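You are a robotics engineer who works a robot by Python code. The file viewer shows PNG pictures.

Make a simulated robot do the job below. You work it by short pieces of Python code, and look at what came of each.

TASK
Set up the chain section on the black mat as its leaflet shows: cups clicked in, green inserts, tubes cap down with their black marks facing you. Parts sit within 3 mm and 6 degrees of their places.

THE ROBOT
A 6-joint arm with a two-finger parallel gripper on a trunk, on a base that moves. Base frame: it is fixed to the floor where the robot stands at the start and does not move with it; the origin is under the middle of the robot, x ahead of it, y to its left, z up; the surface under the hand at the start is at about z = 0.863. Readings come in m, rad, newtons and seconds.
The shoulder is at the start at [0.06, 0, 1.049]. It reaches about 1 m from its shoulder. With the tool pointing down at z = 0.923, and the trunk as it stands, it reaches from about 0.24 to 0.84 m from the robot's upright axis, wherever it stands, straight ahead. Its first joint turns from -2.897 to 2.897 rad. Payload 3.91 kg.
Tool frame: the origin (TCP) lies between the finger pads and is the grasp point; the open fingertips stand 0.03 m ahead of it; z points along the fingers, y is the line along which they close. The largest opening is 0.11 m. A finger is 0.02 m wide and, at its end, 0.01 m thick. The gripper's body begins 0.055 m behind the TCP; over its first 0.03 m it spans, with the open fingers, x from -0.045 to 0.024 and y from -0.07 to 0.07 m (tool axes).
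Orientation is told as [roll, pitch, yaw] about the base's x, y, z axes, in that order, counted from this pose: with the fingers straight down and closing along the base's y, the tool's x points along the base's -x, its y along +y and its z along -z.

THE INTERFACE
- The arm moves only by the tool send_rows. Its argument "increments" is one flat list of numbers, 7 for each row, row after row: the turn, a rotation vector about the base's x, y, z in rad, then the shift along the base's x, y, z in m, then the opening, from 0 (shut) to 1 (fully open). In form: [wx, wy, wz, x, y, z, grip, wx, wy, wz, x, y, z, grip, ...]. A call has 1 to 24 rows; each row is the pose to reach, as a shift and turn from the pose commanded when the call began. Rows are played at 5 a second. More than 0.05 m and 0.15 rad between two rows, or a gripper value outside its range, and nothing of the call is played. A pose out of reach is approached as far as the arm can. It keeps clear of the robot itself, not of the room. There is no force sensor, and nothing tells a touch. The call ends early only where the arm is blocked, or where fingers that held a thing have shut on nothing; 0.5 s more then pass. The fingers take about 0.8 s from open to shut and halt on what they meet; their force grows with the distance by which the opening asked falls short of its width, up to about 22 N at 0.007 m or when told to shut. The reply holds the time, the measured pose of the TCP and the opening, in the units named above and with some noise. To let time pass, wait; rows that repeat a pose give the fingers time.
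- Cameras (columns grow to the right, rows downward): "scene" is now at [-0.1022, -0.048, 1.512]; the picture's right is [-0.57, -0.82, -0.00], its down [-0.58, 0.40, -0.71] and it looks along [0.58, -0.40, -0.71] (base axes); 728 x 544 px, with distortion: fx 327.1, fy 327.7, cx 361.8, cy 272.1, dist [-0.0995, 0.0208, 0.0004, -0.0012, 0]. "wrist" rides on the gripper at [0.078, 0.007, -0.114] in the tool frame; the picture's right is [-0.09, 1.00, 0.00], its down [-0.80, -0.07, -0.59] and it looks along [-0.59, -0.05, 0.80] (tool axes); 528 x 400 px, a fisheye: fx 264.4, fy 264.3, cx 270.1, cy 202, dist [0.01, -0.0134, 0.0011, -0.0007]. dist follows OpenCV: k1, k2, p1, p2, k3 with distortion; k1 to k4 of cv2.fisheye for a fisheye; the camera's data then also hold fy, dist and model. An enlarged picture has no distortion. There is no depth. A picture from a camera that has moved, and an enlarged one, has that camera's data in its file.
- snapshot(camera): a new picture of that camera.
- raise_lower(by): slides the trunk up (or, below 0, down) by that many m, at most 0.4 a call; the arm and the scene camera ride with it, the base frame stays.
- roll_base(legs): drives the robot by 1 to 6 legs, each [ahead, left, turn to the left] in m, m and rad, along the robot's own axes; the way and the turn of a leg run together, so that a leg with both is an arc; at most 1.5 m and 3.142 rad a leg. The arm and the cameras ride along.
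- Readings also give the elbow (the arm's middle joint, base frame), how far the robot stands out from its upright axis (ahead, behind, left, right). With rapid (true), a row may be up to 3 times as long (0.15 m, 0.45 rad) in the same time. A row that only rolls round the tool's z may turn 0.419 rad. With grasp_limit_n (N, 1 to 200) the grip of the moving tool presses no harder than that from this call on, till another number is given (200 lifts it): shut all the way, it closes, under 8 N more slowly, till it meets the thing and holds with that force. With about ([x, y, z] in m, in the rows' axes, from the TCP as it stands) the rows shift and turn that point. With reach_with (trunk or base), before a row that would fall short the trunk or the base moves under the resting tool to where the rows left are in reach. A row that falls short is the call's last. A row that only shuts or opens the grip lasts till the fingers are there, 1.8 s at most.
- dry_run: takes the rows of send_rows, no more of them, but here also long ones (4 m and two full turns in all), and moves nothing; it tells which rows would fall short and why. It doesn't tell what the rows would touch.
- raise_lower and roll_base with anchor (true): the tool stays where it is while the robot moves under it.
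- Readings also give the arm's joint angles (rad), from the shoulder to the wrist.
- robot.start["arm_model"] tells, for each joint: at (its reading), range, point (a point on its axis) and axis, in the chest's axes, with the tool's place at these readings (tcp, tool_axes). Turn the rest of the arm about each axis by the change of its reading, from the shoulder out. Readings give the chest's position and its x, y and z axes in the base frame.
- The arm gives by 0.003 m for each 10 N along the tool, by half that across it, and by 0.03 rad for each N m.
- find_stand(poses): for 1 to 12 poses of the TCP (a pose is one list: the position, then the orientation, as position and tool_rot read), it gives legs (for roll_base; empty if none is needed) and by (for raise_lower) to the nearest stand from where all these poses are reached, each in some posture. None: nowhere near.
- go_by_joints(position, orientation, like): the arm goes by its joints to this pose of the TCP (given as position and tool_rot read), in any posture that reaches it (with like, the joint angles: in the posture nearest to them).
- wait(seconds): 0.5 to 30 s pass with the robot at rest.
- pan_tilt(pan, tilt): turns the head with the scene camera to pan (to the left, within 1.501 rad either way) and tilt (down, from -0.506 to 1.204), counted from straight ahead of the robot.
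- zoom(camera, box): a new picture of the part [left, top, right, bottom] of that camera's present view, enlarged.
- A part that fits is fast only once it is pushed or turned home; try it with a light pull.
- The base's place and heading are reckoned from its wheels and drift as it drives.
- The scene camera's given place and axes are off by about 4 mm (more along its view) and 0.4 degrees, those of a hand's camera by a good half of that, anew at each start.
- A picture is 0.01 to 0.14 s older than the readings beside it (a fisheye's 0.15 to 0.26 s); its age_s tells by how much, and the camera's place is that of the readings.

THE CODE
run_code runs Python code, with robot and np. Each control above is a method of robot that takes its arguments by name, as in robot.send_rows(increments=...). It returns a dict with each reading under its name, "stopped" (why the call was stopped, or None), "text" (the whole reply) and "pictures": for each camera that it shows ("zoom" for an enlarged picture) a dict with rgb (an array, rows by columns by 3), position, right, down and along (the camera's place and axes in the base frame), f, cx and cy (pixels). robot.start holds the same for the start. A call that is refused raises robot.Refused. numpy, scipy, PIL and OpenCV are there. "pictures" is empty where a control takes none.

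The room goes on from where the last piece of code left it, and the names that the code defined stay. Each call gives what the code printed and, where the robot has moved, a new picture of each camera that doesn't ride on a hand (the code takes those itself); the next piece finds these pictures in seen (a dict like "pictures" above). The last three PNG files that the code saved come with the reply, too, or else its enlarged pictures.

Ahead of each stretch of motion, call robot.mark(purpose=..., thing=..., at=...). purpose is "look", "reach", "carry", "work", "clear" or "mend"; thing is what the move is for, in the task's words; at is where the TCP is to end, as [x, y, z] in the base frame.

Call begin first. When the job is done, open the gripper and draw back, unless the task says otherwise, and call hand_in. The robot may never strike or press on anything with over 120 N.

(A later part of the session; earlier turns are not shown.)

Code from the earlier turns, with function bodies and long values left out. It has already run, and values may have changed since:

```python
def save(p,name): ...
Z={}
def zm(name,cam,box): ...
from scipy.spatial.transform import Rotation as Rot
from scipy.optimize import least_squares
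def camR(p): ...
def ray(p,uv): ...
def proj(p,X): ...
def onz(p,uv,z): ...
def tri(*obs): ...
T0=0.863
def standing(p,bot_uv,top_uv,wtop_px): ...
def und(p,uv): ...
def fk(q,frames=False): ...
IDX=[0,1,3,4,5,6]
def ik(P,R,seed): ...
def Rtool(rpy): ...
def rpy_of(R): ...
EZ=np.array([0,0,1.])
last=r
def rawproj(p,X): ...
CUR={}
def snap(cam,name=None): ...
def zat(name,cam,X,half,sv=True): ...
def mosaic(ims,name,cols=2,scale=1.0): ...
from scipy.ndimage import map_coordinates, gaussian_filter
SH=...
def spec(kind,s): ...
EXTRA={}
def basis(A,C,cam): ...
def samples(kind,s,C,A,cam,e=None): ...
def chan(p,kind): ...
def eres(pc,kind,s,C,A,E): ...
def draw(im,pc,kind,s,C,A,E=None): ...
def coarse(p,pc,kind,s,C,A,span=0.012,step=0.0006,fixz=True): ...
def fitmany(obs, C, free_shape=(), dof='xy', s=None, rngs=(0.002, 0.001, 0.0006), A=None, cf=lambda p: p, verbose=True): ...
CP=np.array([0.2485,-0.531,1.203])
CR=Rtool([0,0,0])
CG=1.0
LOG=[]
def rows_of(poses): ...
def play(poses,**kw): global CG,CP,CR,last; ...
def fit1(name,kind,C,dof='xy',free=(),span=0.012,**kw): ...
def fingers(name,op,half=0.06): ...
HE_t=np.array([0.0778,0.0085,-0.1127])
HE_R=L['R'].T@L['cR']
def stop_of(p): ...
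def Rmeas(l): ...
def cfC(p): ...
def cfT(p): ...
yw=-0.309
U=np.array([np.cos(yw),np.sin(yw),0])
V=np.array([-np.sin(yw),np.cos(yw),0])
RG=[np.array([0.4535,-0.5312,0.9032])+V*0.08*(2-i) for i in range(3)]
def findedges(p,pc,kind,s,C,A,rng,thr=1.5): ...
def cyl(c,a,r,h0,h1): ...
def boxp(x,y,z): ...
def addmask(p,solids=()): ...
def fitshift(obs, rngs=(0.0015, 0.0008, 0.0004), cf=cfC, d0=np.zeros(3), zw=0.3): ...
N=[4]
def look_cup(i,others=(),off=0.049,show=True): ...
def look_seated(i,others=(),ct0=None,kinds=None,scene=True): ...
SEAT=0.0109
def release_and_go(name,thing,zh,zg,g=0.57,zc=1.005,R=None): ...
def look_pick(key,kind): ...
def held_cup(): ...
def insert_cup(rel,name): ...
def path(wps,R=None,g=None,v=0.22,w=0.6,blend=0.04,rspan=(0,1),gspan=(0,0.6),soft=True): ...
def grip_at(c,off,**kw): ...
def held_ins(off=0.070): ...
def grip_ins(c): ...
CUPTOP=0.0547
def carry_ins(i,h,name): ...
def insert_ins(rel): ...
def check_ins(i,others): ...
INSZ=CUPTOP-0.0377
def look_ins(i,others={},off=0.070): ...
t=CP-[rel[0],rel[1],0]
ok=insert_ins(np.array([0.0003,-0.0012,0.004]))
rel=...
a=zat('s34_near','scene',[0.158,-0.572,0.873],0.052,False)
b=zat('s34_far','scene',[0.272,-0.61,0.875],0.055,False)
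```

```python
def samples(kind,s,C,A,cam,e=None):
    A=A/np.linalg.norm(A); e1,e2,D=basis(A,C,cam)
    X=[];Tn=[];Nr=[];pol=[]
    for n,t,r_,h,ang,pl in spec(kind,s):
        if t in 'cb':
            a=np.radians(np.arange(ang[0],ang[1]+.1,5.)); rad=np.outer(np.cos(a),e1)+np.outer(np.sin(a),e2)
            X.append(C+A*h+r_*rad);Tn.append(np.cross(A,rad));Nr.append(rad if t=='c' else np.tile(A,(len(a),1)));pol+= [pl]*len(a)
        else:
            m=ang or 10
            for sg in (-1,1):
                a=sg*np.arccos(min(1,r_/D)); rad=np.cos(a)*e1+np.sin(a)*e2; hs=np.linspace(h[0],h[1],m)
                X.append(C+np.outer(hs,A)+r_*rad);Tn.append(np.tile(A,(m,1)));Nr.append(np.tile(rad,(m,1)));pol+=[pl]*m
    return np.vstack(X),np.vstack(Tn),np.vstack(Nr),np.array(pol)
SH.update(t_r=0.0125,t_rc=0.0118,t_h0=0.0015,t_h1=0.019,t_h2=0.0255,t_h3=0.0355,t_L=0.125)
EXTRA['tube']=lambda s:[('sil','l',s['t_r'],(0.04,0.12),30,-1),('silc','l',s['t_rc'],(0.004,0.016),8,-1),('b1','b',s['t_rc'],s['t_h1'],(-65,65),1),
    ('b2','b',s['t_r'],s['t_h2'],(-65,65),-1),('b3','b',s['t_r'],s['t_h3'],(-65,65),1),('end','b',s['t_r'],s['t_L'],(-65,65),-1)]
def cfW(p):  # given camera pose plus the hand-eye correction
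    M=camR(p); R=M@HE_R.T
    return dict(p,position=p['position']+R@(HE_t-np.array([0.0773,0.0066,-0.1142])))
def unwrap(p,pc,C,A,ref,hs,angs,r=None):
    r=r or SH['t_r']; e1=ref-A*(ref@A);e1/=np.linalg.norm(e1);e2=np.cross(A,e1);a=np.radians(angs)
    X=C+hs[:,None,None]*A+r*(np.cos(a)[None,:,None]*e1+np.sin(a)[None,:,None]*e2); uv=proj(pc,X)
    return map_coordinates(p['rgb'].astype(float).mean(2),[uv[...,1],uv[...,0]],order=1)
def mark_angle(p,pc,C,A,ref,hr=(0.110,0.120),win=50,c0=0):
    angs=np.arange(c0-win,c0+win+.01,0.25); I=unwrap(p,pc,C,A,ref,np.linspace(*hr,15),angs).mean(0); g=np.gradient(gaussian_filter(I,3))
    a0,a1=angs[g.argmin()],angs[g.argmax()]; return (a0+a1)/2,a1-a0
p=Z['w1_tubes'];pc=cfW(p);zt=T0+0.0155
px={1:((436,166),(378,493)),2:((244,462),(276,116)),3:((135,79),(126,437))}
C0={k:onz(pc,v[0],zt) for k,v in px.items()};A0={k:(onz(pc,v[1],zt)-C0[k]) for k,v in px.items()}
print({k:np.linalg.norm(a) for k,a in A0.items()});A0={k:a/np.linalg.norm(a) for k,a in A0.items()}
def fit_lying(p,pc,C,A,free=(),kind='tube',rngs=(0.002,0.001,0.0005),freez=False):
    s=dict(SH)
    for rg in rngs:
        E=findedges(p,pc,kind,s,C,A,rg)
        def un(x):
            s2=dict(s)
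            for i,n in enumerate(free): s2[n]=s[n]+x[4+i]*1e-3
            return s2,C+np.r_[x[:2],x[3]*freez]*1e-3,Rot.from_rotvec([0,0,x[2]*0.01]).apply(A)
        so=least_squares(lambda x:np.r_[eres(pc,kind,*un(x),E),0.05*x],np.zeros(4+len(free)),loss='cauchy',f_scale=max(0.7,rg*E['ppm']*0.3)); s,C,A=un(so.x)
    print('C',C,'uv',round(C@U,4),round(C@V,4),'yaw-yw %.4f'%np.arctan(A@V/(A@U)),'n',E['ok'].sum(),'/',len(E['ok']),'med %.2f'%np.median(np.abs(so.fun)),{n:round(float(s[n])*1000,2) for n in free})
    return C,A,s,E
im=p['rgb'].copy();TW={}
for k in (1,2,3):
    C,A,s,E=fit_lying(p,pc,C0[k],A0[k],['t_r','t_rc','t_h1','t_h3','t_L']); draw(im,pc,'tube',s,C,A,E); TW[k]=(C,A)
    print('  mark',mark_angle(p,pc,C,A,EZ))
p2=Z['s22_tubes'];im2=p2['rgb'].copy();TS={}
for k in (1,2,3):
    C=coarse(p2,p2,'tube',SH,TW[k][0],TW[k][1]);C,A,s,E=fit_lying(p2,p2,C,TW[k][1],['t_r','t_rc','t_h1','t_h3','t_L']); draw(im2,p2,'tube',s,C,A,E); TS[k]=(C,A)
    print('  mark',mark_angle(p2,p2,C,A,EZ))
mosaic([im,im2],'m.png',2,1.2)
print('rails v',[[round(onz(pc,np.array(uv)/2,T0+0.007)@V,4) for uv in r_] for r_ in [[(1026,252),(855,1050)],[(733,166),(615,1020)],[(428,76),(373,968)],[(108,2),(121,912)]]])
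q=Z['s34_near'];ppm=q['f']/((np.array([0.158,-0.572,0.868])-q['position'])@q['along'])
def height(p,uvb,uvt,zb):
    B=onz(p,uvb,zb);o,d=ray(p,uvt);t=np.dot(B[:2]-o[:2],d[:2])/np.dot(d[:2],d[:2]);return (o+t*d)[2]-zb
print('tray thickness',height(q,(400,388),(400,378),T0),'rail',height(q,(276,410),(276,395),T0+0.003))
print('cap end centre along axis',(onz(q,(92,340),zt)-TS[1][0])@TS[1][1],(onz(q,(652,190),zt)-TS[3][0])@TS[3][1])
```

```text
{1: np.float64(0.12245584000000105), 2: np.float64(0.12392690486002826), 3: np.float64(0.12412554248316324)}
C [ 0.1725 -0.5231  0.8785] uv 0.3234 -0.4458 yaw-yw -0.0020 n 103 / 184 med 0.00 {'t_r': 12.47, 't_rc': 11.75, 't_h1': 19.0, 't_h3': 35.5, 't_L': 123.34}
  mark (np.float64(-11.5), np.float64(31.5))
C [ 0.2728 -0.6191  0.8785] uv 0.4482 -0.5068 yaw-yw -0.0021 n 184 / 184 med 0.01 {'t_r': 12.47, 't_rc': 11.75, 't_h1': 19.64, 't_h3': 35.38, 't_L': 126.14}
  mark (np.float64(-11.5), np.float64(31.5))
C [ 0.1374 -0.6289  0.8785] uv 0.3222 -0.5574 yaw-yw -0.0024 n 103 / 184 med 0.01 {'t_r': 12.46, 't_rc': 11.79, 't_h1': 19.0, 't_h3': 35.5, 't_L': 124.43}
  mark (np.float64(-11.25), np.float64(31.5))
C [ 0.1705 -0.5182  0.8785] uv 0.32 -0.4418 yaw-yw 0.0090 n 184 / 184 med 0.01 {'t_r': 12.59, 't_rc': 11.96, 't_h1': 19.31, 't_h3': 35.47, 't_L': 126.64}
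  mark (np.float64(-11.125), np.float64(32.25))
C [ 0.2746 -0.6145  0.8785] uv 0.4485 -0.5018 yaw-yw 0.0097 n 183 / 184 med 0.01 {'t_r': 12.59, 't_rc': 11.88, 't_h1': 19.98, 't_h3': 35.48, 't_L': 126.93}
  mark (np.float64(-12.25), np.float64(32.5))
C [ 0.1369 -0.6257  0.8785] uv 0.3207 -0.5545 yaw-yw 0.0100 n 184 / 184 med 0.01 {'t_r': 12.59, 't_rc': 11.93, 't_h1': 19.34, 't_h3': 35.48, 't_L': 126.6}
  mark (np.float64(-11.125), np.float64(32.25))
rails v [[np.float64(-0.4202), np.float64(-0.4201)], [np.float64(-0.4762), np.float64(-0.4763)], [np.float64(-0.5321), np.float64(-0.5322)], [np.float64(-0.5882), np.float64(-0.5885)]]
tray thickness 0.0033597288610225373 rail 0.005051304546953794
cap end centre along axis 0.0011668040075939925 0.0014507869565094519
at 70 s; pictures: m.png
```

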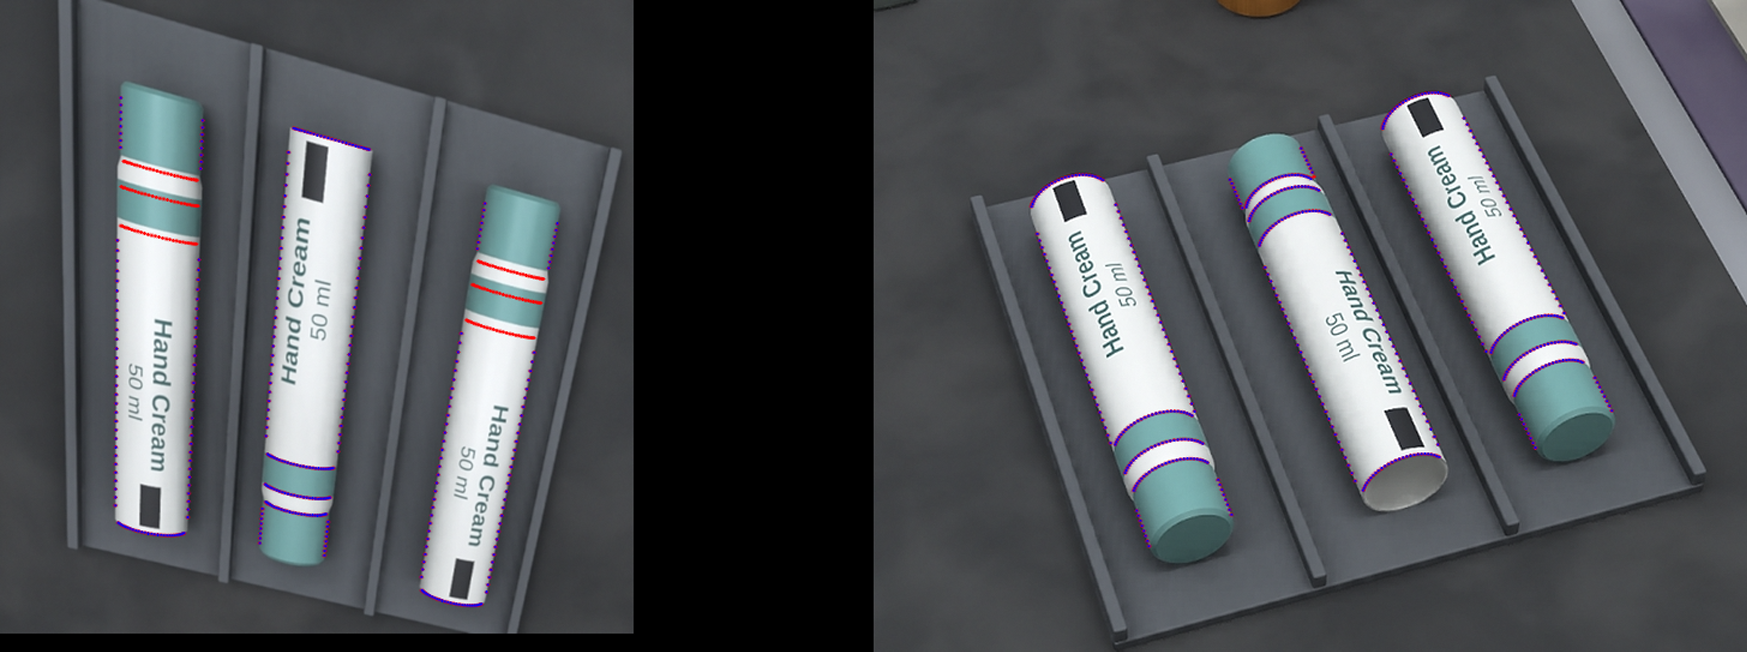

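```python
# tube coordinates from the cap's end
SH.update(t_r=0.0125,t_rc=0.0118,t_h1=0.0182,t_h2=0.0243,t_h3=0.0342,t_L=0.125)
for k in (1,2,3):
    C,A=TW[k]; L_={1:0.12334,2:0.12614,3:0.12443}[k]; C,A,s,E=fit_lying(p,pc,C+A*(L_-0.125),A); TW[k]=(C,A)
AL=np.radians(25);HG=0.080;ZT=T0+0.0155;INSTOP=RG[0][2]-SEAT+INSZ+0.0497
print('insert top',INSTOP)
ZG=0.03-(0.0058-0.01*np.sin(AL))/np.cos(AL)   # tool z at which the tube's axis crosses the finger's middle
def pick_pose(C,A):
    R=Rtool([0,AL,np.arctan2(A[1],A[0])]); return C+HG*A-ZG*R[:,2],R
def place_pose(i,h,roll=np.radians(11.4)):
    R=Rtool([0,AL-np.pi/2,yw+roll]); return np.r_[RG[i][:2],INSTOP+h+HG]-ZG*R[:,2],R
CH=np.array(last['chest position'])
At=np.array([-np.cos(AL),0,-np.sin(AL)]);Ct=np.array([0,0,ZG])-HG*At
def uvz(X): return np.array([X@U,X@V,X[2]])
def sweep(qa,qb,n=9):
    for f in np.linspace(0,1,n):
        P,R=fk(qa+(qb-qa)*f);P=P+CH
        print('   f %.2f'%f,'tip',uvz(P+0.03*R[:,2]).round(3),'cap',uvz(P+R@Ct).round(3),'cam',uvz(P+R@HE_t).round(3))
print('sockets uv',[uvz(x) for x in RG])
QP={};QL={}
for k,i in ((1,0),(2,1),(3,2)):
    P,R=pick_pose(*TW[k]); seed=np.array([0.7,0.8,0,1.5,0,1.0,0 if k!=2 else 2.0])
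    qp,ok=ik(P-CH,R,seed); ql,ok2=ik(P+0.10*EZ-CH,R,qp); print('tube',k,'pick',P,qp,ok,'lift',ql,ok2)
    P2,R2=place_pose(i,0.03); qh,ok=ik(P2-CH,R2,[0.3,0.5,0,1.8,-0.3,-0.5,0.3]); print('  hover',P2,qh,ok)
    P3,R3=place_pose(i,-0.055); qs,ok=ik(P3-CH,R3,qh); print('  seat',P3,qs,ok)
    qb,ok=ik(P3-0.06*R3[:,2]-CH,R3,qs); print('  back',qb,ok)
    sweep(ql,qh); QP[k]=ql;QL[i]=qb
for i,k in ((0,2),(1,3)):
    print('return',i,k); P,R=pick_pose(*TW[k]); sweep(QL[i],ik(P+0.06*EZ-CH,R,QP[k])[0])
```

```text
C [ 0.171  -0.5226  0.8785] uv 0.3219 -0.4459 yaw-yw -0.0019 n 184 / 184 med 0.01 {}
C [ 0.2717 -0.6187  0.8785] uv 0.4469 -0.5068 yaw-yw -0.0022 n 184 / 184 med 0.01 {}
C [ 0.1369 -0.6288  0.8785] uv 0.3217 -0.5574 yaw-yw -0.0022 n 184 / 184 med 0.04 {}
insert top 0.959
sockets uv [array([ 0.5936, -0.2081,  0.9032]), array([ 0.5936, -0.2881,  0.9032]), array([ 0.5936, -0.3681,  0.9032])]
tube 1 pick [ 0.2586 -0.5507  0.9041] [ 0.6282  0.8083  0.      1.59   -0.1436  1.1646 -0.2325] True lift [ 0.6281  0.6345  0.      1.529  -0.1338  1.3971 -0.2662] True
  hover [ 0.4767 -0.376   1.0809] [ 0.1699  0.3941  0.      2.0278 -0.1351 -0.4172  0.099 ] True
  seat [ 0.4767 -0.376   0.9959] [ 0.1686  0.6258  0.      2.0736 -0.0836 -0.6932  0.0403] True
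  back [ 0.1808  0.4893  0.      2.2132 -0.1005 -0.6967  0.0479] True
   f 0.00 tip [ 0.401 -0.446  0.977] cap [ 0.322 -0.446  0.978] cam [ 0.391 -0.437  1.139]
   f 0.12 tip [ 0.437 -0.43   0.96 ] cap [ 0.359 -0.433  0.946] cam [ 0.396 -0.414  1.116]
   f 0.25 tip [ 0.473 -0.41   0.951] cap [ 0.399 -0.417  0.923] cam [ 0.402 -0.391  1.096]
   f 0.38 tip [ 0.509 -0.385  0.951] cap [ 0.442 -0.394  0.909] cam [ 0.409 -0.367  1.079]
   f 0.50 tip [ 0.54  -0.355  0.96 ] cap [ 0.484 -0.366  0.906] cam [ 0.417 -0.342  1.066]
   f 0.62 tip [ 0.567 -0.321  0.977] cap [ 0.522 -0.333  0.912] cam [ 0.425 -0.316  1.057]
   f 0.75 tip [ 0.586 -0.284  1.001] cap [ 0.555 -0.294  0.929] cam [ 0.431 -0.288  1.053]
   f 0.88 tip [ 0.595 -0.246  1.032] cap [ 0.579 -0.252  0.955] cam [ 0.435 -0.26   1.053]
   f 1.00 tip [ 0.595 -0.208  1.068] cap [ 0.594 -0.208  0.989] cam [ 0.434 -0.232  1.058]
tube 2 pick [ 0.1841 -0.5905  0.9041] [1.0842 0.597  0.     1.8892 0.7562 0.4449 1.7124] True lift [1.0548 0.3558 0.     1.8563 0.4871 0.6582 2.05  ] True
  hover [ 0.4524 -0.4522  1.0809] [ 0.4444  0.4276  0.      2.0617 -0.6127 -0.5442  0.3962] True
  seat [ 0.4524 -0.4522  0.9959] [ 0.4264  0.6472  0.      2.0883 -0.4247 -0.7546  0.1813] True
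  back [ 0.4928  0.5213  0.      2.223  -0.5059 -0.7741  0.2091] True
   f 0.00 tip [ 0.368 -0.507  0.977] cap [ 0.447 -0.507  0.978] cam [ 0.378 -0.515  1.139]
   f 0.12 tip [ 0.383 -0.519  0.975] cap [ 0.459 -0.496  0.971] cam [ 0.393 -0.481  1.133]
   f 0.25 tip [ 0.408 -0.525  0.98 ] cap [ 0.473 -0.481  0.966] cam [ 0.403 -0.447  1.123]
   f 0.38 tip [ 0.44  -0.521  0.991] cap [ 0.489 -0.464  0.963] cam [ 0.408 -0.415  1.11 ]
   f 0.50 tip [ 0.479 -0.504  1.006] cap [ 0.507 -0.444  0.962] cam [ 0.409 -0.387  1.096]
   f 0.62 tip [ 0.518 -0.471  1.022] cap [ 0.528 -0.418  0.964] cam [ 0.41  -0.366  1.082]
   f 0.75 tip [ 0.554 -0.423  1.039] cap [ 0.551 -0.385  0.969] cam [ 0.413 -0.348  1.07 ]
   f 0.88 tip [ 0.581 -0.361  1.054] cap [ 0.574 -0.342  0.978] cam [ 0.421 -0.332  1.062]
   f 1.00 tip [ 0.595 -0.288  1.068] cap [ 0.594 -0.288  0.989] cam [ 0.434 -0.312  1.058]
tube 3 pick [ 0.2245 -0.657   0.9041] [ 0.8269  0.8957  0.      1.4077 -0.2224  1.232  -0.3996] True lift [ 0.8266  0.7421  0.      1.3479 -0.2113  1.4404 -0.4466] True
  hover [ 0.428  -0.5284  1.0809] [ 0.7071  0.4831  0.      2.0152 -0.9745 -0.6637  0.5803] True
  seat [ 0.428  -0.5284  0.9959] [ 0.6767  0.6839  0.      2.0414 -0.7446 -0.8012  0.3079] True
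  back [ 0.782   0.5707  0.      2.1601 -0.8648 -0.8356  0.3427] True
   f 0.00 tip [ 0.401 -0.558  0.977] cap [ 0.322 -0.557  0.978] cam [ 0.391 -0.549  1.139]
   f 0.12 tip [ 0.426 -0.581  0.965] cap [ 0.348 -0.582  0.954] cam [ 0.389 -0.543  1.119]
   f 0.25 tip [ 0.458 -0.595  0.964] cap [ 0.383 -0.6    0.938] cam [ 0.392 -0.538  1.101]
   f 0.38 tip [ 0.494 -0.596  0.97 ] cap [ 0.426 -0.607  0.93 ] cam [ 0.4   -0.531  1.085]
   f 0.50 tip [ 0.531 -0.581  0.982] cap [ 0.474 -0.598  0.929] cam [ 0.41  -0.52   1.072]
   f 0.62 tip [ 0.564 -0.549  0.999] cap [ 0.521 -0.569  0.936] cam [ 0.422 -0.501  1.063]
   f 0.75 tip [ 0.589 -0.5    1.02 ] cap [ 0.561 -0.519  0.948] cam [ 0.433 -0.473  1.057]
   f 0.88 tip [ 0.6   -0.438  1.043] cap [ 0.587 -0.451  0.965] cam [ 0.438 -0.436  1.056]
   f 1.00 tip [ 0.595 -0.368  1.068] cap [ 0.594 -0.368  0.989] cam [ 0.434 -0.392  1.058]
return 0 2
   f 0.00 tip [ 0.542 -0.219  1.009] cap [ 0.54  -0.219  0.929] cam [ 0.381 -0.242  0.998]
   f 0.12 tip [ 0.538 -0.286  0.99 ] cap [ 0.529 -0.266  0.914] cam [ 0.378 -0.261  1.002]
   f 0.25 tip [ 0.523 -0.346  0.973] cap [ 0.515 -0.306  0.905] cam [ 0.379 -0.279  1.011]
   f 0.38 tip [ 0.499 -0.396  0.958] cap [ 0.503 -0.34   0.902] cam [ 0.386 -0.3    1.026]
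   f 0.50 tip [ 0.47  -0.436  0.945] cap [ 0.493 -0.372  0.904] cam [ 0.395 -0.329  1.042]
   f 0.62 tip [ 0.44  -0.465  0.936] cap [ 0.484 -0.405  0.91 ] cam [ 0.402 -0.367  1.06 ]
   f 0.75 tip [ 0.412 -0.485  0.931] cap [ 0.475 -0.438  0.918] cam [ 0.404 -0.413  1.077]
   f 0.88 tip [ 0.388 -0.498  0.931] cap [ 0.463 -0.473  0.928] cam [ 0.396 -0.464  1.09 ]
   f 1.00 tip [ 0.368 -0.507  0.937] cap [ 0.447 -0.507  0.938] cam [ 0.378 -0.515  1.099]
return 1 3
   f 0.00 tip [ 0.542 -0.299  1.009] cap [ 0.54  -0.299  0.929] cam [ 0.381 -0.322  0.998]
   f 0.12 tip [ 0.553 -0.352  0.973] cap [ 0.538 -0.362  0.896] cam [ 0.392 -0.361  0.993]
   f 0.25 tip [ 0.552 -0.404  0.944] cap [ 0.521 -0.419  0.873] cam [ 0.397 -0.397  0.994]
   f 0.38 tip [ 0.539 -0.451  0.922] cap [ 0.494 -0.468  0.859] cam [ 0.397 -0.43   1.   ]
   f 0.50 tip [ 0.517 -0.49   0.908] cap [ 0.459 -0.506  0.856] cam [ 0.395 -0.459  1.012]
   f 0.62 tip [ 0.489 -0.52   0.902] cap [ 0.422 -0.533  0.863] cam [ 0.393 -0.484  1.028]
   f 0.75 tip [ 0.459 -0.541  0.905] cap [ 0.384 -0.549  0.879] cam [ 0.391 -0.506  1.049]
   f 0.88 tip [ 0.429 -0.553  0.917] cap [ 0.35  -0.556  0.905] cam [ 0.39  -0.528  1.073]
   f 1.00 tip [ 0.401 -0.558  0.937] cap [ 0.322 -0.557  0.938] cam [ 0.391 -0.549  1.099]
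at 70 s; pictures: none, as the robot has not moved
```

```python
def curve(P,blend):
    pts=[P[0]]
    for i in range(1,len(P)-1):
        a=P[i-1]-P[i];b=P[i+1]-P[i];la=np.linalg.norm(a);lb=np.linalg.norm(b);ba,bb=blend[i-1]
        A_=P[i]+a/la*min(ba,la*(1 if i==1 else .5));B_=P[i]+b/lb*min(bb,lb*(1 if i==len(P)-2 else .5))
        for t in np.linspace(0,1,20): pts.append((1-t)**2*A_+2*t*(1-t)*P[i]+t*t*B_)
    pts.append(P[-1]);pts=np.array(pts);s=np.r_[0,np.cumsum(np.linalg.norm(np.diff(pts,axis=0),axis=1)+1e-12)]
    return (lambda f:np.array([np.interp(f*s[-1],s,pts[:,k]) for k in range(3)])),s[-1]
def jpath(P0,R0_,qs0,wps,R1,qs1,blend,rs=(0.1,0.9),g0=0,g1=0,gs=(0,0.5),step=0.04,rstep=0.13,show=True):
    # TCP along a blended curve, wrist joints run evenly from one posture to the other
    cv,L=curve([P0]+list(wps),blend)
    qa,ok=ik(P0-CH,R0_,qs0);qb,ok2=ik(wps[-1]-CH,R1,qs1);assert ok and ok2
    qa2=ik(cv(rs[0])-CH,R0_,qa)[0];qb2=ik(cv(rs[1])-CH,R1,qb)[0]
    def at(f,q):
        P=cv(f)
        if f<=rs[0]: return P,R0_,ik(P-CH,R0_,q)[0]
        if f>=rs[1]: return P,R1,ik(P-CH,R1,qb2)[0]
        x=(f-rs[0])/(rs[1]-rs[0]); x=0.5*x+0.5*(3*x*x-2*x**3); qq=qa2+(qb2-qa2)*x
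        def r_(y): qq[[0,1,3]]=y; return fk(qq)[0]+CH-P
        r_(least_squares(r_,q[[0,1,3]]).x); return P,Rot.from_matrix(fk(qq)[1]).as_matrix(),qq.copy()
    fs=np.linspace(0,1,121);D=[];q=qa
    for f in fs: D.append(at(f,q));q=D[-1][2]
    c=np.r_[0,np.cumsum([max(np.linalg.norm(b[0]-a[0])/step,Rot.from_matrix(b[1]@a[1].T).magnitude()/rstep) for a,b in zip(D,D[1:])])]
    n=int(np.ceil(c[-1]+3.1));T=n*.2;tt=np.linspace(0,T,n*20+1);x=np.minimum(1,(T-tt)/0.8);vv=np.minimum(1,tt/0.4)*(0.5-0.5*np.cos(np.pi*x))**1.15
    ss=np.r_[0,np.cumsum((vv[1:]+vv[:-1])/2)];ss/=ss[-1];out=[];Q=[];q=qa
    for u in ss[20::20]:
        f=np.interp(u*c[-1],c,fs);P,R,q=at(f,q);out.append((P,R,g0+(g1-g0)*np.clip((f-gs[0])/(gs[1]-gs[0]),0,1)));Q.append(q)
        if show: print('  f %.2f'%f,'tip',uvz(P+0.03*R[:,2]).round(3),'cap',uvz(P+R@Ct).round(3),'cam',uvz(P+R@HE_t).round(3),'q',q[IDX].round(2))
    return out,Q
# how well the model fits the stops so far
for l in LOG[::6]:
    P,R=fk(l['q']); print(((P+CH-l['CP'])*1000).round(1),(Rot.from_matrix(R@l['CR'].T).as_rotvec()*1000).round(1), (ik(l['CP']-CH,l['CR'],l['q'])[0]-l['q']).round(3))
P,R=pick_pose(*TW[1]);P2,R2=place_pose(0,0.010)
ps,Q=jpath(P,R,QP[1],[P+0.13*EZ,P2+0.045*EZ,P2],R2,[0.17,0.45,0,2.0,-0.13,-0.45,0.1],[(0.10,0.10),(0.08,0.035)],rs=(0.06,0.93))
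pre=[(CP+0.06*EZ,CR,0.0),(P,R,0.0)]
print(len(ps),robot.dry_run(increments=rows_of(pre+ps[:22]))['text'])
```

```text
[-1.9  3.9  1.8] [2.4 0.4 3.8] [ 0.002  0.014  0.    -0.024 -0.002  0.008  0.002]
[-1.4  2.1 -0. ] [-0.1  1.2  5. ] [ 0.003  0.004  0.    -0.007  0.001  0.003  0.002]
[-1.3  1.2  2.1] [-3.9 -5.   0.1] [ 0.002  0.008  0.    -0.009  0.003  0.007 -0.004]
[-1.2 -0.1  1.5] [-2.2  1.6  1. ] [ 0.     0.004  0.    -0.002  0.003 -0.003 -0.001]
[-1.2 -0.3 -0.3] [ 4.4  0.4 -2. ] [-0.001  0.002  0.    -0.003 -0.006  0.003  0.004]
[-1.9  0.2  0.1] [2.8 4.4 0.4] [-0.001  0.002  0.    -0.003 -0.001 -0.004  0.002]
[-1.7  2.2  1.2] [-1.5 -1.4  2. ] [ 0.002  0.009  0.    -0.016  0.001  0.009  0.   ]
  f 0.02 tip [ 0.401 -0.446  0.887] cap [ 0.322 -0.446  0.888] cam [ 0.391 -0.437  1.049] q [ 0.63  0.79  1.59 -0.14  1.19 -0.24]
  f 0.09 tip [ 0.402 -0.446  0.912] cap [ 0.323 -0.446  0.91 ] cam [ 0.385 -0.435  1.074] q [ 0.63  0.72  1.6  -0.14  1.19 -0.23]
  f 0.15 tip [ 0.407 -0.445  0.937] cap [ 0.329 -0.445  0.925] cam [ 0.371 -0.428  1.094] q [ 0.62  0.62  1.66 -0.14  1.11 -0.22]
  f 0.20 tip [ 0.414 -0.441  0.958] cap [ 0.338 -0.442  0.937] cam [ 0.359 -0.419  1.109] q [ 0.61  0.54  1.71 -0.15  1.03 -0.2 ]
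  f 0.26 tip [ 0.423 -0.435  0.976] cap [ 0.349 -0.437  0.947] cam [ 0.349 -0.408  1.119] q [ 0.59  0.46  1.76 -0.15  0.93 -0.17]
  f 0.31 tip [ 0.434 -0.425  0.993] cap [ 0.364 -0.429  0.955] cam [ 0.343 -0.396  1.125] q [ 0.57  0.39  1.8  -0.15  0.83 -0.15]
  f 0.36 tip [ 0.446 -0.412  1.008] cap [ 0.382 -0.418  0.961] cam [ 0.339 -0.383  1.127] q [ 0.54  0.33  1.85 -0.15  0.72 -0.13]
  f 0.41 tip [ 0.46  -0.396  1.02 ] cap [ 0.403 -0.404  0.966] cam [ 0.339 -0.369  1.125] q [ 0.5   0.28  1.9  -0.16  0.6  -0.1 ]
  f 0.47 tip [ 0.476 -0.377  1.03 ] cap [ 0.426 -0.387  0.969] cam [ 0.342 -0.355  1.119] q [ 0.46  0.25  1.94 -0.16  0.47 -0.07]
  f 0.53 tip [ 0.492 -0.356  1.038] cap [ 0.45  -0.367  0.972] cam [ 0.348 -0.339  1.111] q [ 0.42  0.23  1.98 -0.16  0.32 -0.03]
  f 0.59 tip [ 0.51  -0.334  1.047] cap [ 0.476 -0.344  0.976] cam [ 0.357 -0.323  1.103] q [ 0.38  0.23  2.02 -0.17  0.18 -0.  ]
  f 0.66 tip [ 0.527 -0.31   1.056] cap [ 0.502 -0.319  0.982] cam [ 0.369 -0.307  1.094] q [ 0.34  0.24  2.04 -0.17  0.03  0.03]
  f 0.74 tip [ 0.546 -0.283  1.067] cap [ 0.53  -0.29   0.989] cam [ 0.384 -0.288  1.087] q [ 0.29  0.26  2.06 -0.17 -0.13  0.07]
  f 0.82 tip [ 0.566 -0.253  1.077] cap [ 0.559 -0.257  0.998] cam [ 0.404 -0.266  1.079] q [ 0.25  0.3   2.06 -0.18 -0.27  0.1 ]
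  f 0.91 tip [ 0.587 -0.22   1.078] cap [ 0.585 -0.221  0.999] cam [ 0.426 -0.243  1.069] q [ 0.2   0.35  2.04 -0.18 -0.39  0.13]
  f 0.97 tip [ 0.595 -0.208  1.06 ] cap [ 0.594 -0.208  0.981] cam [ 0.434 -0.232  1.05 ] q [ 0.17  0.41  2.03 -0.13 -0.44  0.09]
  f 1.00 tip [ 0.595 -0.208  1.05 ] cap [ 0.594 -0.208  0.97 ] cam [ 0.434 -0.232  1.039] q [ 0.17  0.44  2.04 -0.12 -0.48  0.08]
  f 1.00 tip [ 0.595 -0.208  1.048] cap [ 0.594 -0.208  0.969] cam [ 0.434 -0.232  1.038] q [ 0.17  0.44  2.04 -0.12 -0.48  0.08]
18 every row is in reach
at 70 s; pictures: scene
```

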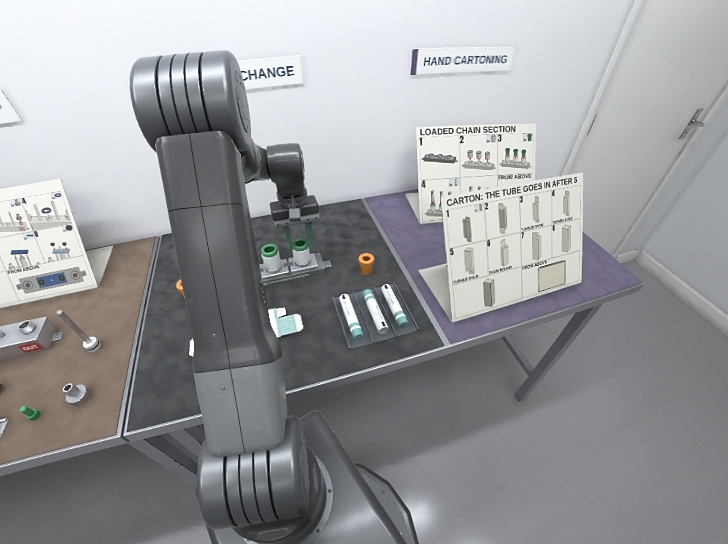

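```python
robot.mark(purpose='clear',thing='right green insert',at=[CP[0],CP[1],1.015])
play([(CP+0.002*EZ,CR,0.52)])
P,R=pick_pose(*TW[1]); P=P+[0,-0.001,0]
robot.mark(purpose='reach',thing='tube (left one in the tray)',at=P.tolist())
ps=path([np.r_[CP[:2],1.025],P+0.085*EZ,P+0.035*EZ],R,0.33,blend=[(0.025,0.05),(0.07,0.045)],rspan=(0.15,0.9),gspan=(0.3,0.7),v=0.2)
r=play(ps)
def look_tube(k):
    N[0]+=1;n=f'w{N[0]}_t{k}';C,A=TW[k]
    p=zat(n,'wrist',C+0.06*A,0.07,False); addmask(p); pc=cfC(p)
    C=coarse(p,pc,'tube',SH,C,A,span=0.007)
    C,A,s,E=fit_lying(p,pc,C,A,freez=True); 
    print('mark',mark_angle(p,pc,C,A,EZ,hr=(0.110,0.116)))
    mosaic([draw(p['rgb'].copy(),pc,'tube',SH,C,A,E),CUR['wrist']['rgb']],'m.png',2,1.4); return C,A,p
C,A,p=look_tube(1)
fit_lying(p,cfC(p),C,A,['t_r','t_rc','t_h1','t_h3'],freez=True);
```

```text
t 70.6 rows 1 stopped None cmd [ 0.4542 -0.533   0.9766] err mm [-1.3 -0.2 -0.4] mrad [3.8 2.  3. ] open 0.0568 q [0.443, 0.754, 0.0, 1.311, 0.002, 1.077, -0.14] cam in cmd tool [  78.3    7.2 -112.9] trunk [-0.464, 0.076]
t 72.9 rows 10 stopped None cmd [ 0.2586 -0.5517  0.9391] err mm [-0.4  0.7 -0.4] mrad [ 7.2  1.6 -1.1] open 0.0359 q [0.63, 0.74, 0.0, 1.58, -0.138, 1.243, -0.248] cam in cmd tool [  76.9    6.6 -115.4] trunk [-0.464, 0.076]
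C [ 0.1715 -0.5221  0.8775] uv 0.3222 -0.4452 yaw-yw 0.0001 n 160 / 184 med 0.18 {}
mark (np.float64(-11.375), np.float64(31.75))
C [ 0.1716 -0.5221  0.878 ] uv 0.3222 -0.4452 yaw-yw 0.0001 n 161 / 184 med 0.01 {'t_r': 12.47, 't_rc': 11.77, 't_h1': 18.47, 't_h3': 34.23}
at 73 s; pictures: scene, m.png
```

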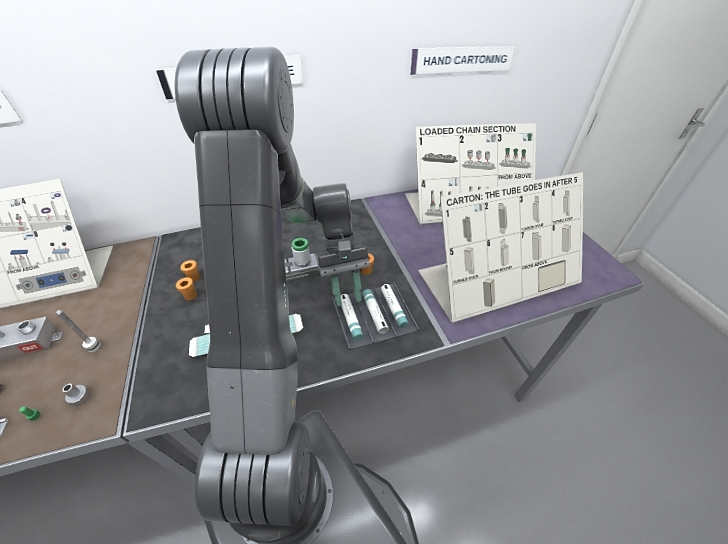

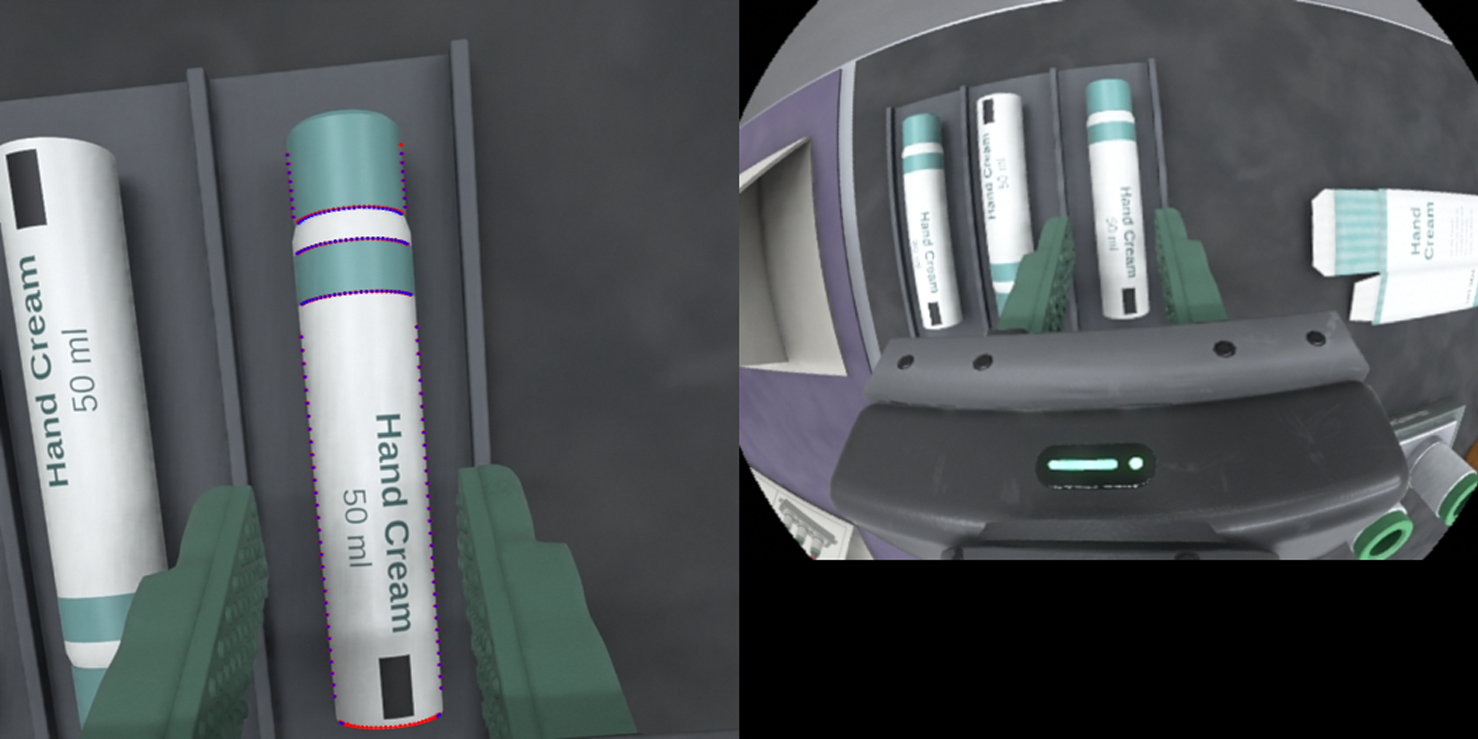

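```python
SH.update(t_r=0.01248,t_rc=0.01178,t_h1=0.01845)
EXTRA['tubeg']=lambda s:[('sil','l',s['t_r'],(0.038,0.115),30,-1),('silc','l',s['t_rc'],(0.004,0.016),8,0),('b1','b',s['t_rc'],s['t_h1'],(-65,65),1),
    ('b2','b',s['t_r'],s['t_h2'],(-65,65),-1),('b3','b',s['t_r'],s['t_h3'],(-65,65),1)]
def held_tube(Ct0=None,At0=None,rngs=(0.003,0.0015,0.0008,0.0004)):
    N[0]+=1;n=f'w{N[0]}';Rm=Rmeas(LOG[-1]);c=Ct if Ct0 is None else Ct0;a=At if At0 is None else At0
    obs=[]
    for j,(hh,half) in enumerate(((0.03,0.04),(0.092,0.038))):
        p=zat(n+f'_h{j}','wrist',CP+Rm@(c+hh*a),half,False); addmask(p); obs.append((p,'tubeg','t'))
    C,A,s,ims=fitmany(obs,{'t':c},(),'all',A={'t':a},cf=cfT,rngs=rngs); C=C['t'];A=A['t']
    m,wd=mark_angle(obs[1][0],cfT(obs[1][0]),C,A,np.array([0,0,-1.]),hr=(0.1095,0.114))
    X=C+A*(-C[0]/A[0])
    print('tube in tool: cap',(C*1000).round(2),'tilt %.2f'%np.degrees(np.arctan2(-A[2],-A[0])),'side %.2f'%np.degrees(A[1]),'crosses finger middle at y,z',(X[1:]*1000).round(2),'mark',m,'width',wd)
    return C,A,m,ims
def go_pick(C,A):
    P,R=pick_pose(np.r_[C[:2],np.clip(C[2],0.877,0.880)],A)
    return play(path([P+0.02*EZ,P],R,v=0.08,blend=0.015))
r=go_pick(np.r_[C[:2],0.878],A)
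c1,a1,m1,ims=held_tube(); mosaic(ims,'m.png')
```

```text
t 74.1 rows 6 stopped None cmd [ 0.2591 -0.5501  0.9036] err mm [-0.2  0.4  0.2] mrad [ 5.4  2.1 -2.3] open 0.0359 q [0.628, 0.806, 0.0, 1.592, -0.141, 1.168, -0.234] cam in cmd tool [  77.3    5.8 -115.2] trunk [-0.464, 0.076]
t tubeg [0.0731 0.0006 0.0641] [-0.9038  0.0029 -0.4279] n 122 / 157 med px 0.23 ppmm 5.7
t tubeg [0.0731 0.0006 0.0641] [-0.9038  0.0029 -0.4279] n 47 / 157 med px 0.11 ppmm 7.4
tube in tool: cap [73.11  0.61 64.13] tilt 25.33 side 0.16 crosses finger middle at y,z [ 0.85 29.52] mark -11.75 width 32.0
at 74 s; pictures: scene, m.png
```

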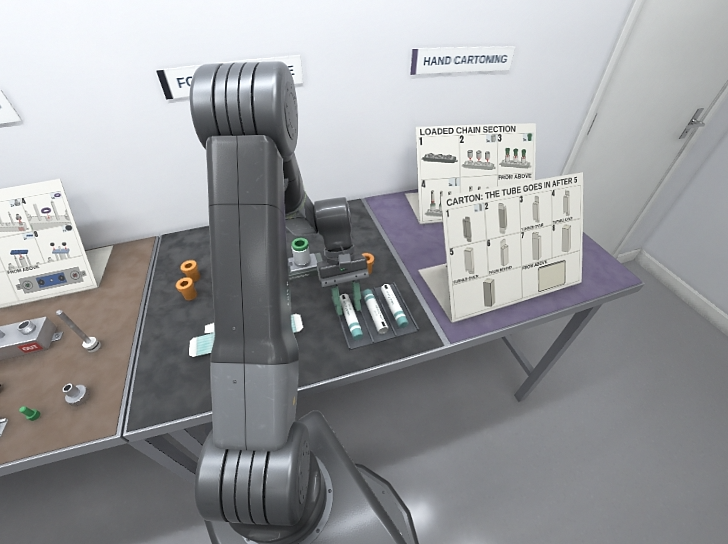

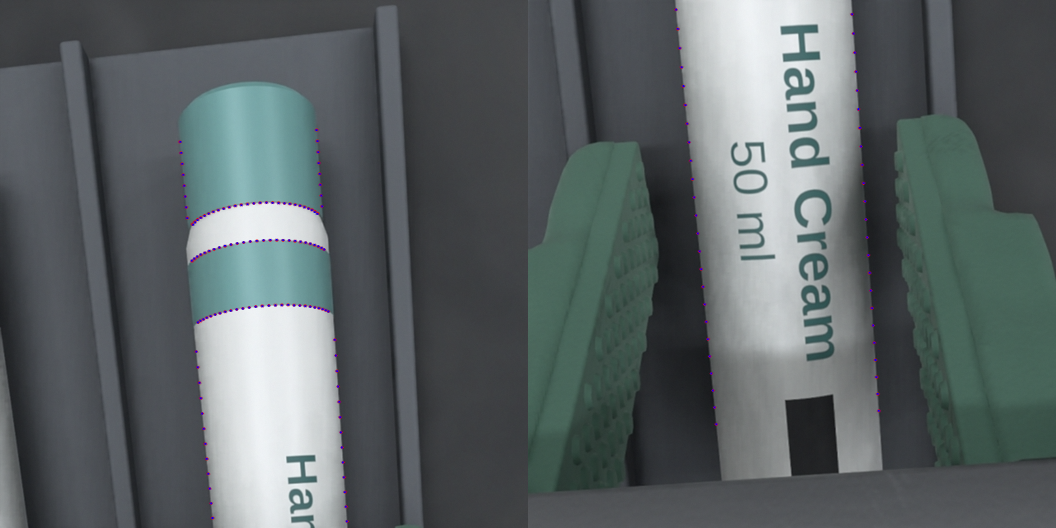

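```python
def close_tube(c,a):
    X=c+a*(-c[0]/a[0]); t=CP+CR[:,1]*X[1]*0.8-EZ*(X[2]-ZG)*np.cos(AL)
    return play([(t,CR,CG),(t,CR,0.0)] if np.linalg.norm(t-CP)>0.0005 else [(CP.copy(),CR,0.0)],grasp_limit_n=12)
r=close_tube(c1,a1)
c1,a1,m1,ims=held_tube(); snap('scene'); s=zat('s_t1','scene',CP-0.015*EZ,0.06,False); mosaic(ims+[s['rgb'][:528,100:628]],'m.png',3)
```

```text
t 75.7 rows 2 stopped None cmd [ 0.2593 -0.5494  0.9025] err mm [-0.2  0.8  0.8] mrad [1.7 2.3 0.4] open 0.0236 q [0.625, 0.806, 0.0, 1.593, -0.141, 1.164, -0.23] cam in cmd tool [  78.8    8.4 -116.6] trunk [-0.464, 0.076]
t tubeg [ 0.0741 -0.0004  0.064 ] [-0.9128  0.0018 -0.4084] n 123 / 157 med px 0.33 ppmm 5.8
t tubeg [ 0.0741 -0.0004  0.064 ] [-0.9128  0.0018 -0.4084] n 18 / 157 med px 0.11 ppmm 7.4
tube in tool: cap [74.12 -0.36 63.96] tilt 24.11 side 0.10 crosses finger middle at y,z [-0.22 30.8 ] mark -15.25 width 32.5
at 76 s; pictures: scene, m.png
```

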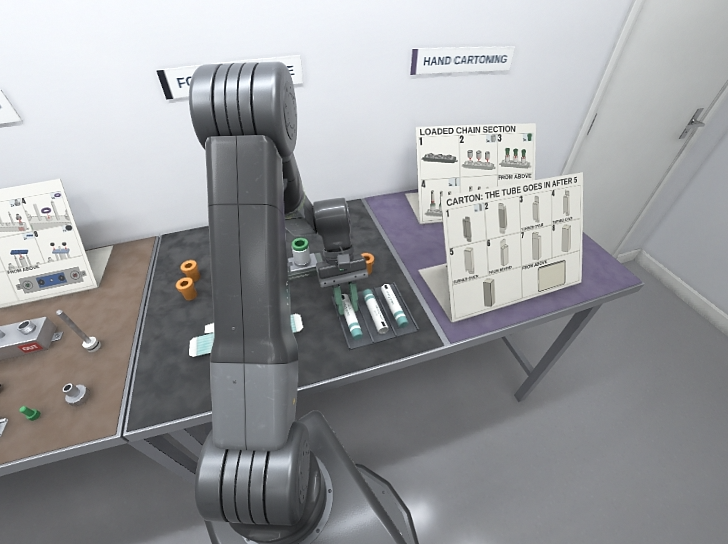

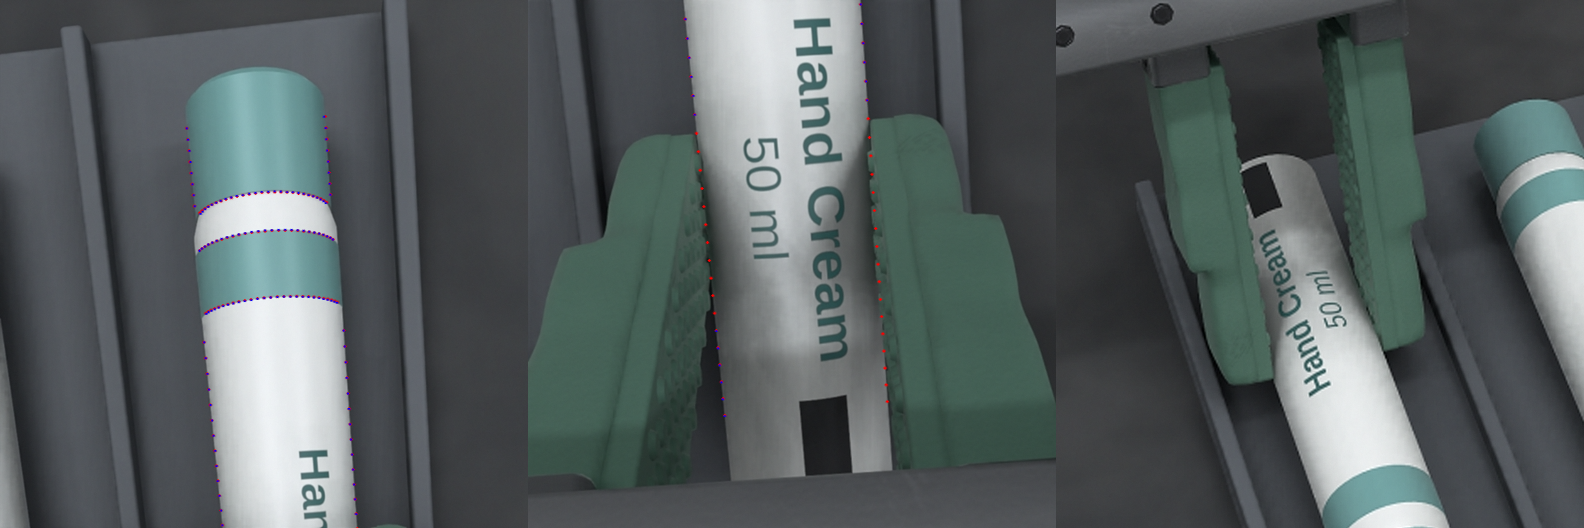

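```python
def axial_edges(p,pc,C,A,ref,m,hr):
    hs=np.arange(hr[0],hr[1],0.00005); I=unwrap(p,pc,C,A,ref,hs,np.linspace(m-9,m+9,13)).mean(1); g=np.gradient(gaussian_filter(I,3)); return hs[g.argmin()],hs[g.argmax()]
p=Z['w35_t1'];Cw,Aw,_,_=fit_lying(p,cfC(p),C,A,freez=True); print(axial_edges(p,cfC(p),Cw,Aw,EZ,-11.4,(0.1055,0.1242)))
p=Z['w1_tubes']
for k in (1,2,3): print(axial_edges(p,cfW(p),*TW[k],EZ,-11.4,(0.1055,0.1242)))
SH['t_hm']=0.108
MREL=[-10]
EXTRA['tubeg']=lambda s:[('sil','l',s['t_r'],(0.038,0.115),30,-1),('silc','l',s['t_rc'],(0.004,0.016),8,0),('b1','b',s['t_rc'],s['t_h1'],(-65,65),1),
    ('b2','b',s['t_r'],s['t_h2'],(-65,65),-1),('b3','b',s['t_r'],s['t_h3'],(-65,65),1)]+[('m','b',s['t_r'],s['t_hm'],(MREL[0]-9+j,MREL[0]+9),-1) for j in range(5)]
for n in ('w36','w37'):
    obs=[(Z[n+f'_h{j}'],'tubeg','t') for j in (0,1)]
    Cq,Aq,s,ims=fitmany(obs,{'t':c1},(),'all',A={'t':a1},cf=cfT,rngs=(0.002,0.001,0.0004));Cq=Cq['t'];Aq=Aq['t']
    print(np.degrees(np.arctan2(-Aq[2],-Aq[0])),Cq+Aq*(-Cq[0]/Aq[0]),mark_angle(obs[1][0],cfT(obs[1][0]),Cq,Aq,np.array([0,0,-1.]),hr=(0.1095,0.114)))
```

```text
C [ 0.1716 -0.5221  0.878 ] uv 0.3222 -0.4452 yaw-yw 0.0002 n 160 / 184 med 0.01 {}
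(np.float64(0.1090999999999996), np.float64(0.12294999999999807))
(np.float64(0.10899999999999961), np.float64(0.1227499999999981))
(np.float64(0.10899999999999961), np.float64(0.12279999999999809))
(np.float64(0.1090499999999996), np.float64(0.12279999999999809))
t tubeg [0.0731 0.0006 0.0642] [-0.904   0.0028 -0.4275] n 122 / 176 med px 0.22 ppmm 5.7
t tubeg [0.0731 0.0006 0.0642] [-0.904   0.0028 -0.4275] n 47 / 176 med px 0.12 ppmm 7.3
25.31052348610083 [0.     0.0008 0.0296] (np.float64(-11.75), np.float64(32.0))
t tubeg [ 0.0741 -0.0004  0.064 ] [-0.9128  0.0016 -0.4084] n 123 / 176 med px 0.31 ppmm 5.7
t tubeg [ 0.0741 -0.0004  0.064 ] [-0.9128  0.0016 -0.4084] n 18 / 176 med px 0.22 ppmm 7.4
24.105814778041523 [ 0.     -0.0002  0.0308] (np.float64(-15.25), np.float64(32.5))
at 76 s; pictures: none, as the robot has not moved
```

```python
SH['t_hm']=0.10905
for n in ('w36','w37'):
    obs=[(Z[n+f'_h{j}'],'tubeg','t') for j in (0,1)]
    Cq,Aq,s,ims=fitmany(obs,{'t':c1},(),'all',A={'t':a1},cf=cfT,rngs=(0.002,0.001,0.0004));Cq=Cq['t'];Aq=Aq['t']
    mq=mark_angle(obs[1][0],cfT(obs[1][0]),Cq,Aq,np.array([0,0,-1.]),hr=(0.110,0.114))
    print(np.degrees(np.arctan2(-Aq[2],-Aq[0])),Cq+Aq*(-Cq[0]/Aq[0]),mq)
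mosaic(ims,'m.png',2,1.4)
```

```text
t tubeg [0.0731 0.0006 0.0639] [-0.9031  0.003  -0.4294] n 122 / 176 med px 0.24 ppmm 5.7
t tubeg [0.0731 0.0006 0.0639] [-0.9031  0.003  -0.4294] n 66 / 176 med px 0.17 ppmm 7.3
25.430149528164527 [0.     0.0009 0.0292] (np.float64(-11.75), np.float64(32.0))
t tubeg [ 0.0739 -0.0004  0.0626] [-0.9024  0.0067 -0.4309] n 120 / 176 med px 0.43 ppmm 5.8
t tubeg [ 0.0739 -0.0004  0.0626] [-0.9024  0.0067 -0.4309] n 37 / 176 med px 0.14 ppmm 7.5
25.523572613257766 [0.     0.0001 0.0273] (np.float64(-13.625), np.float64(31.25))
at 76 s; pictures: m.png
```

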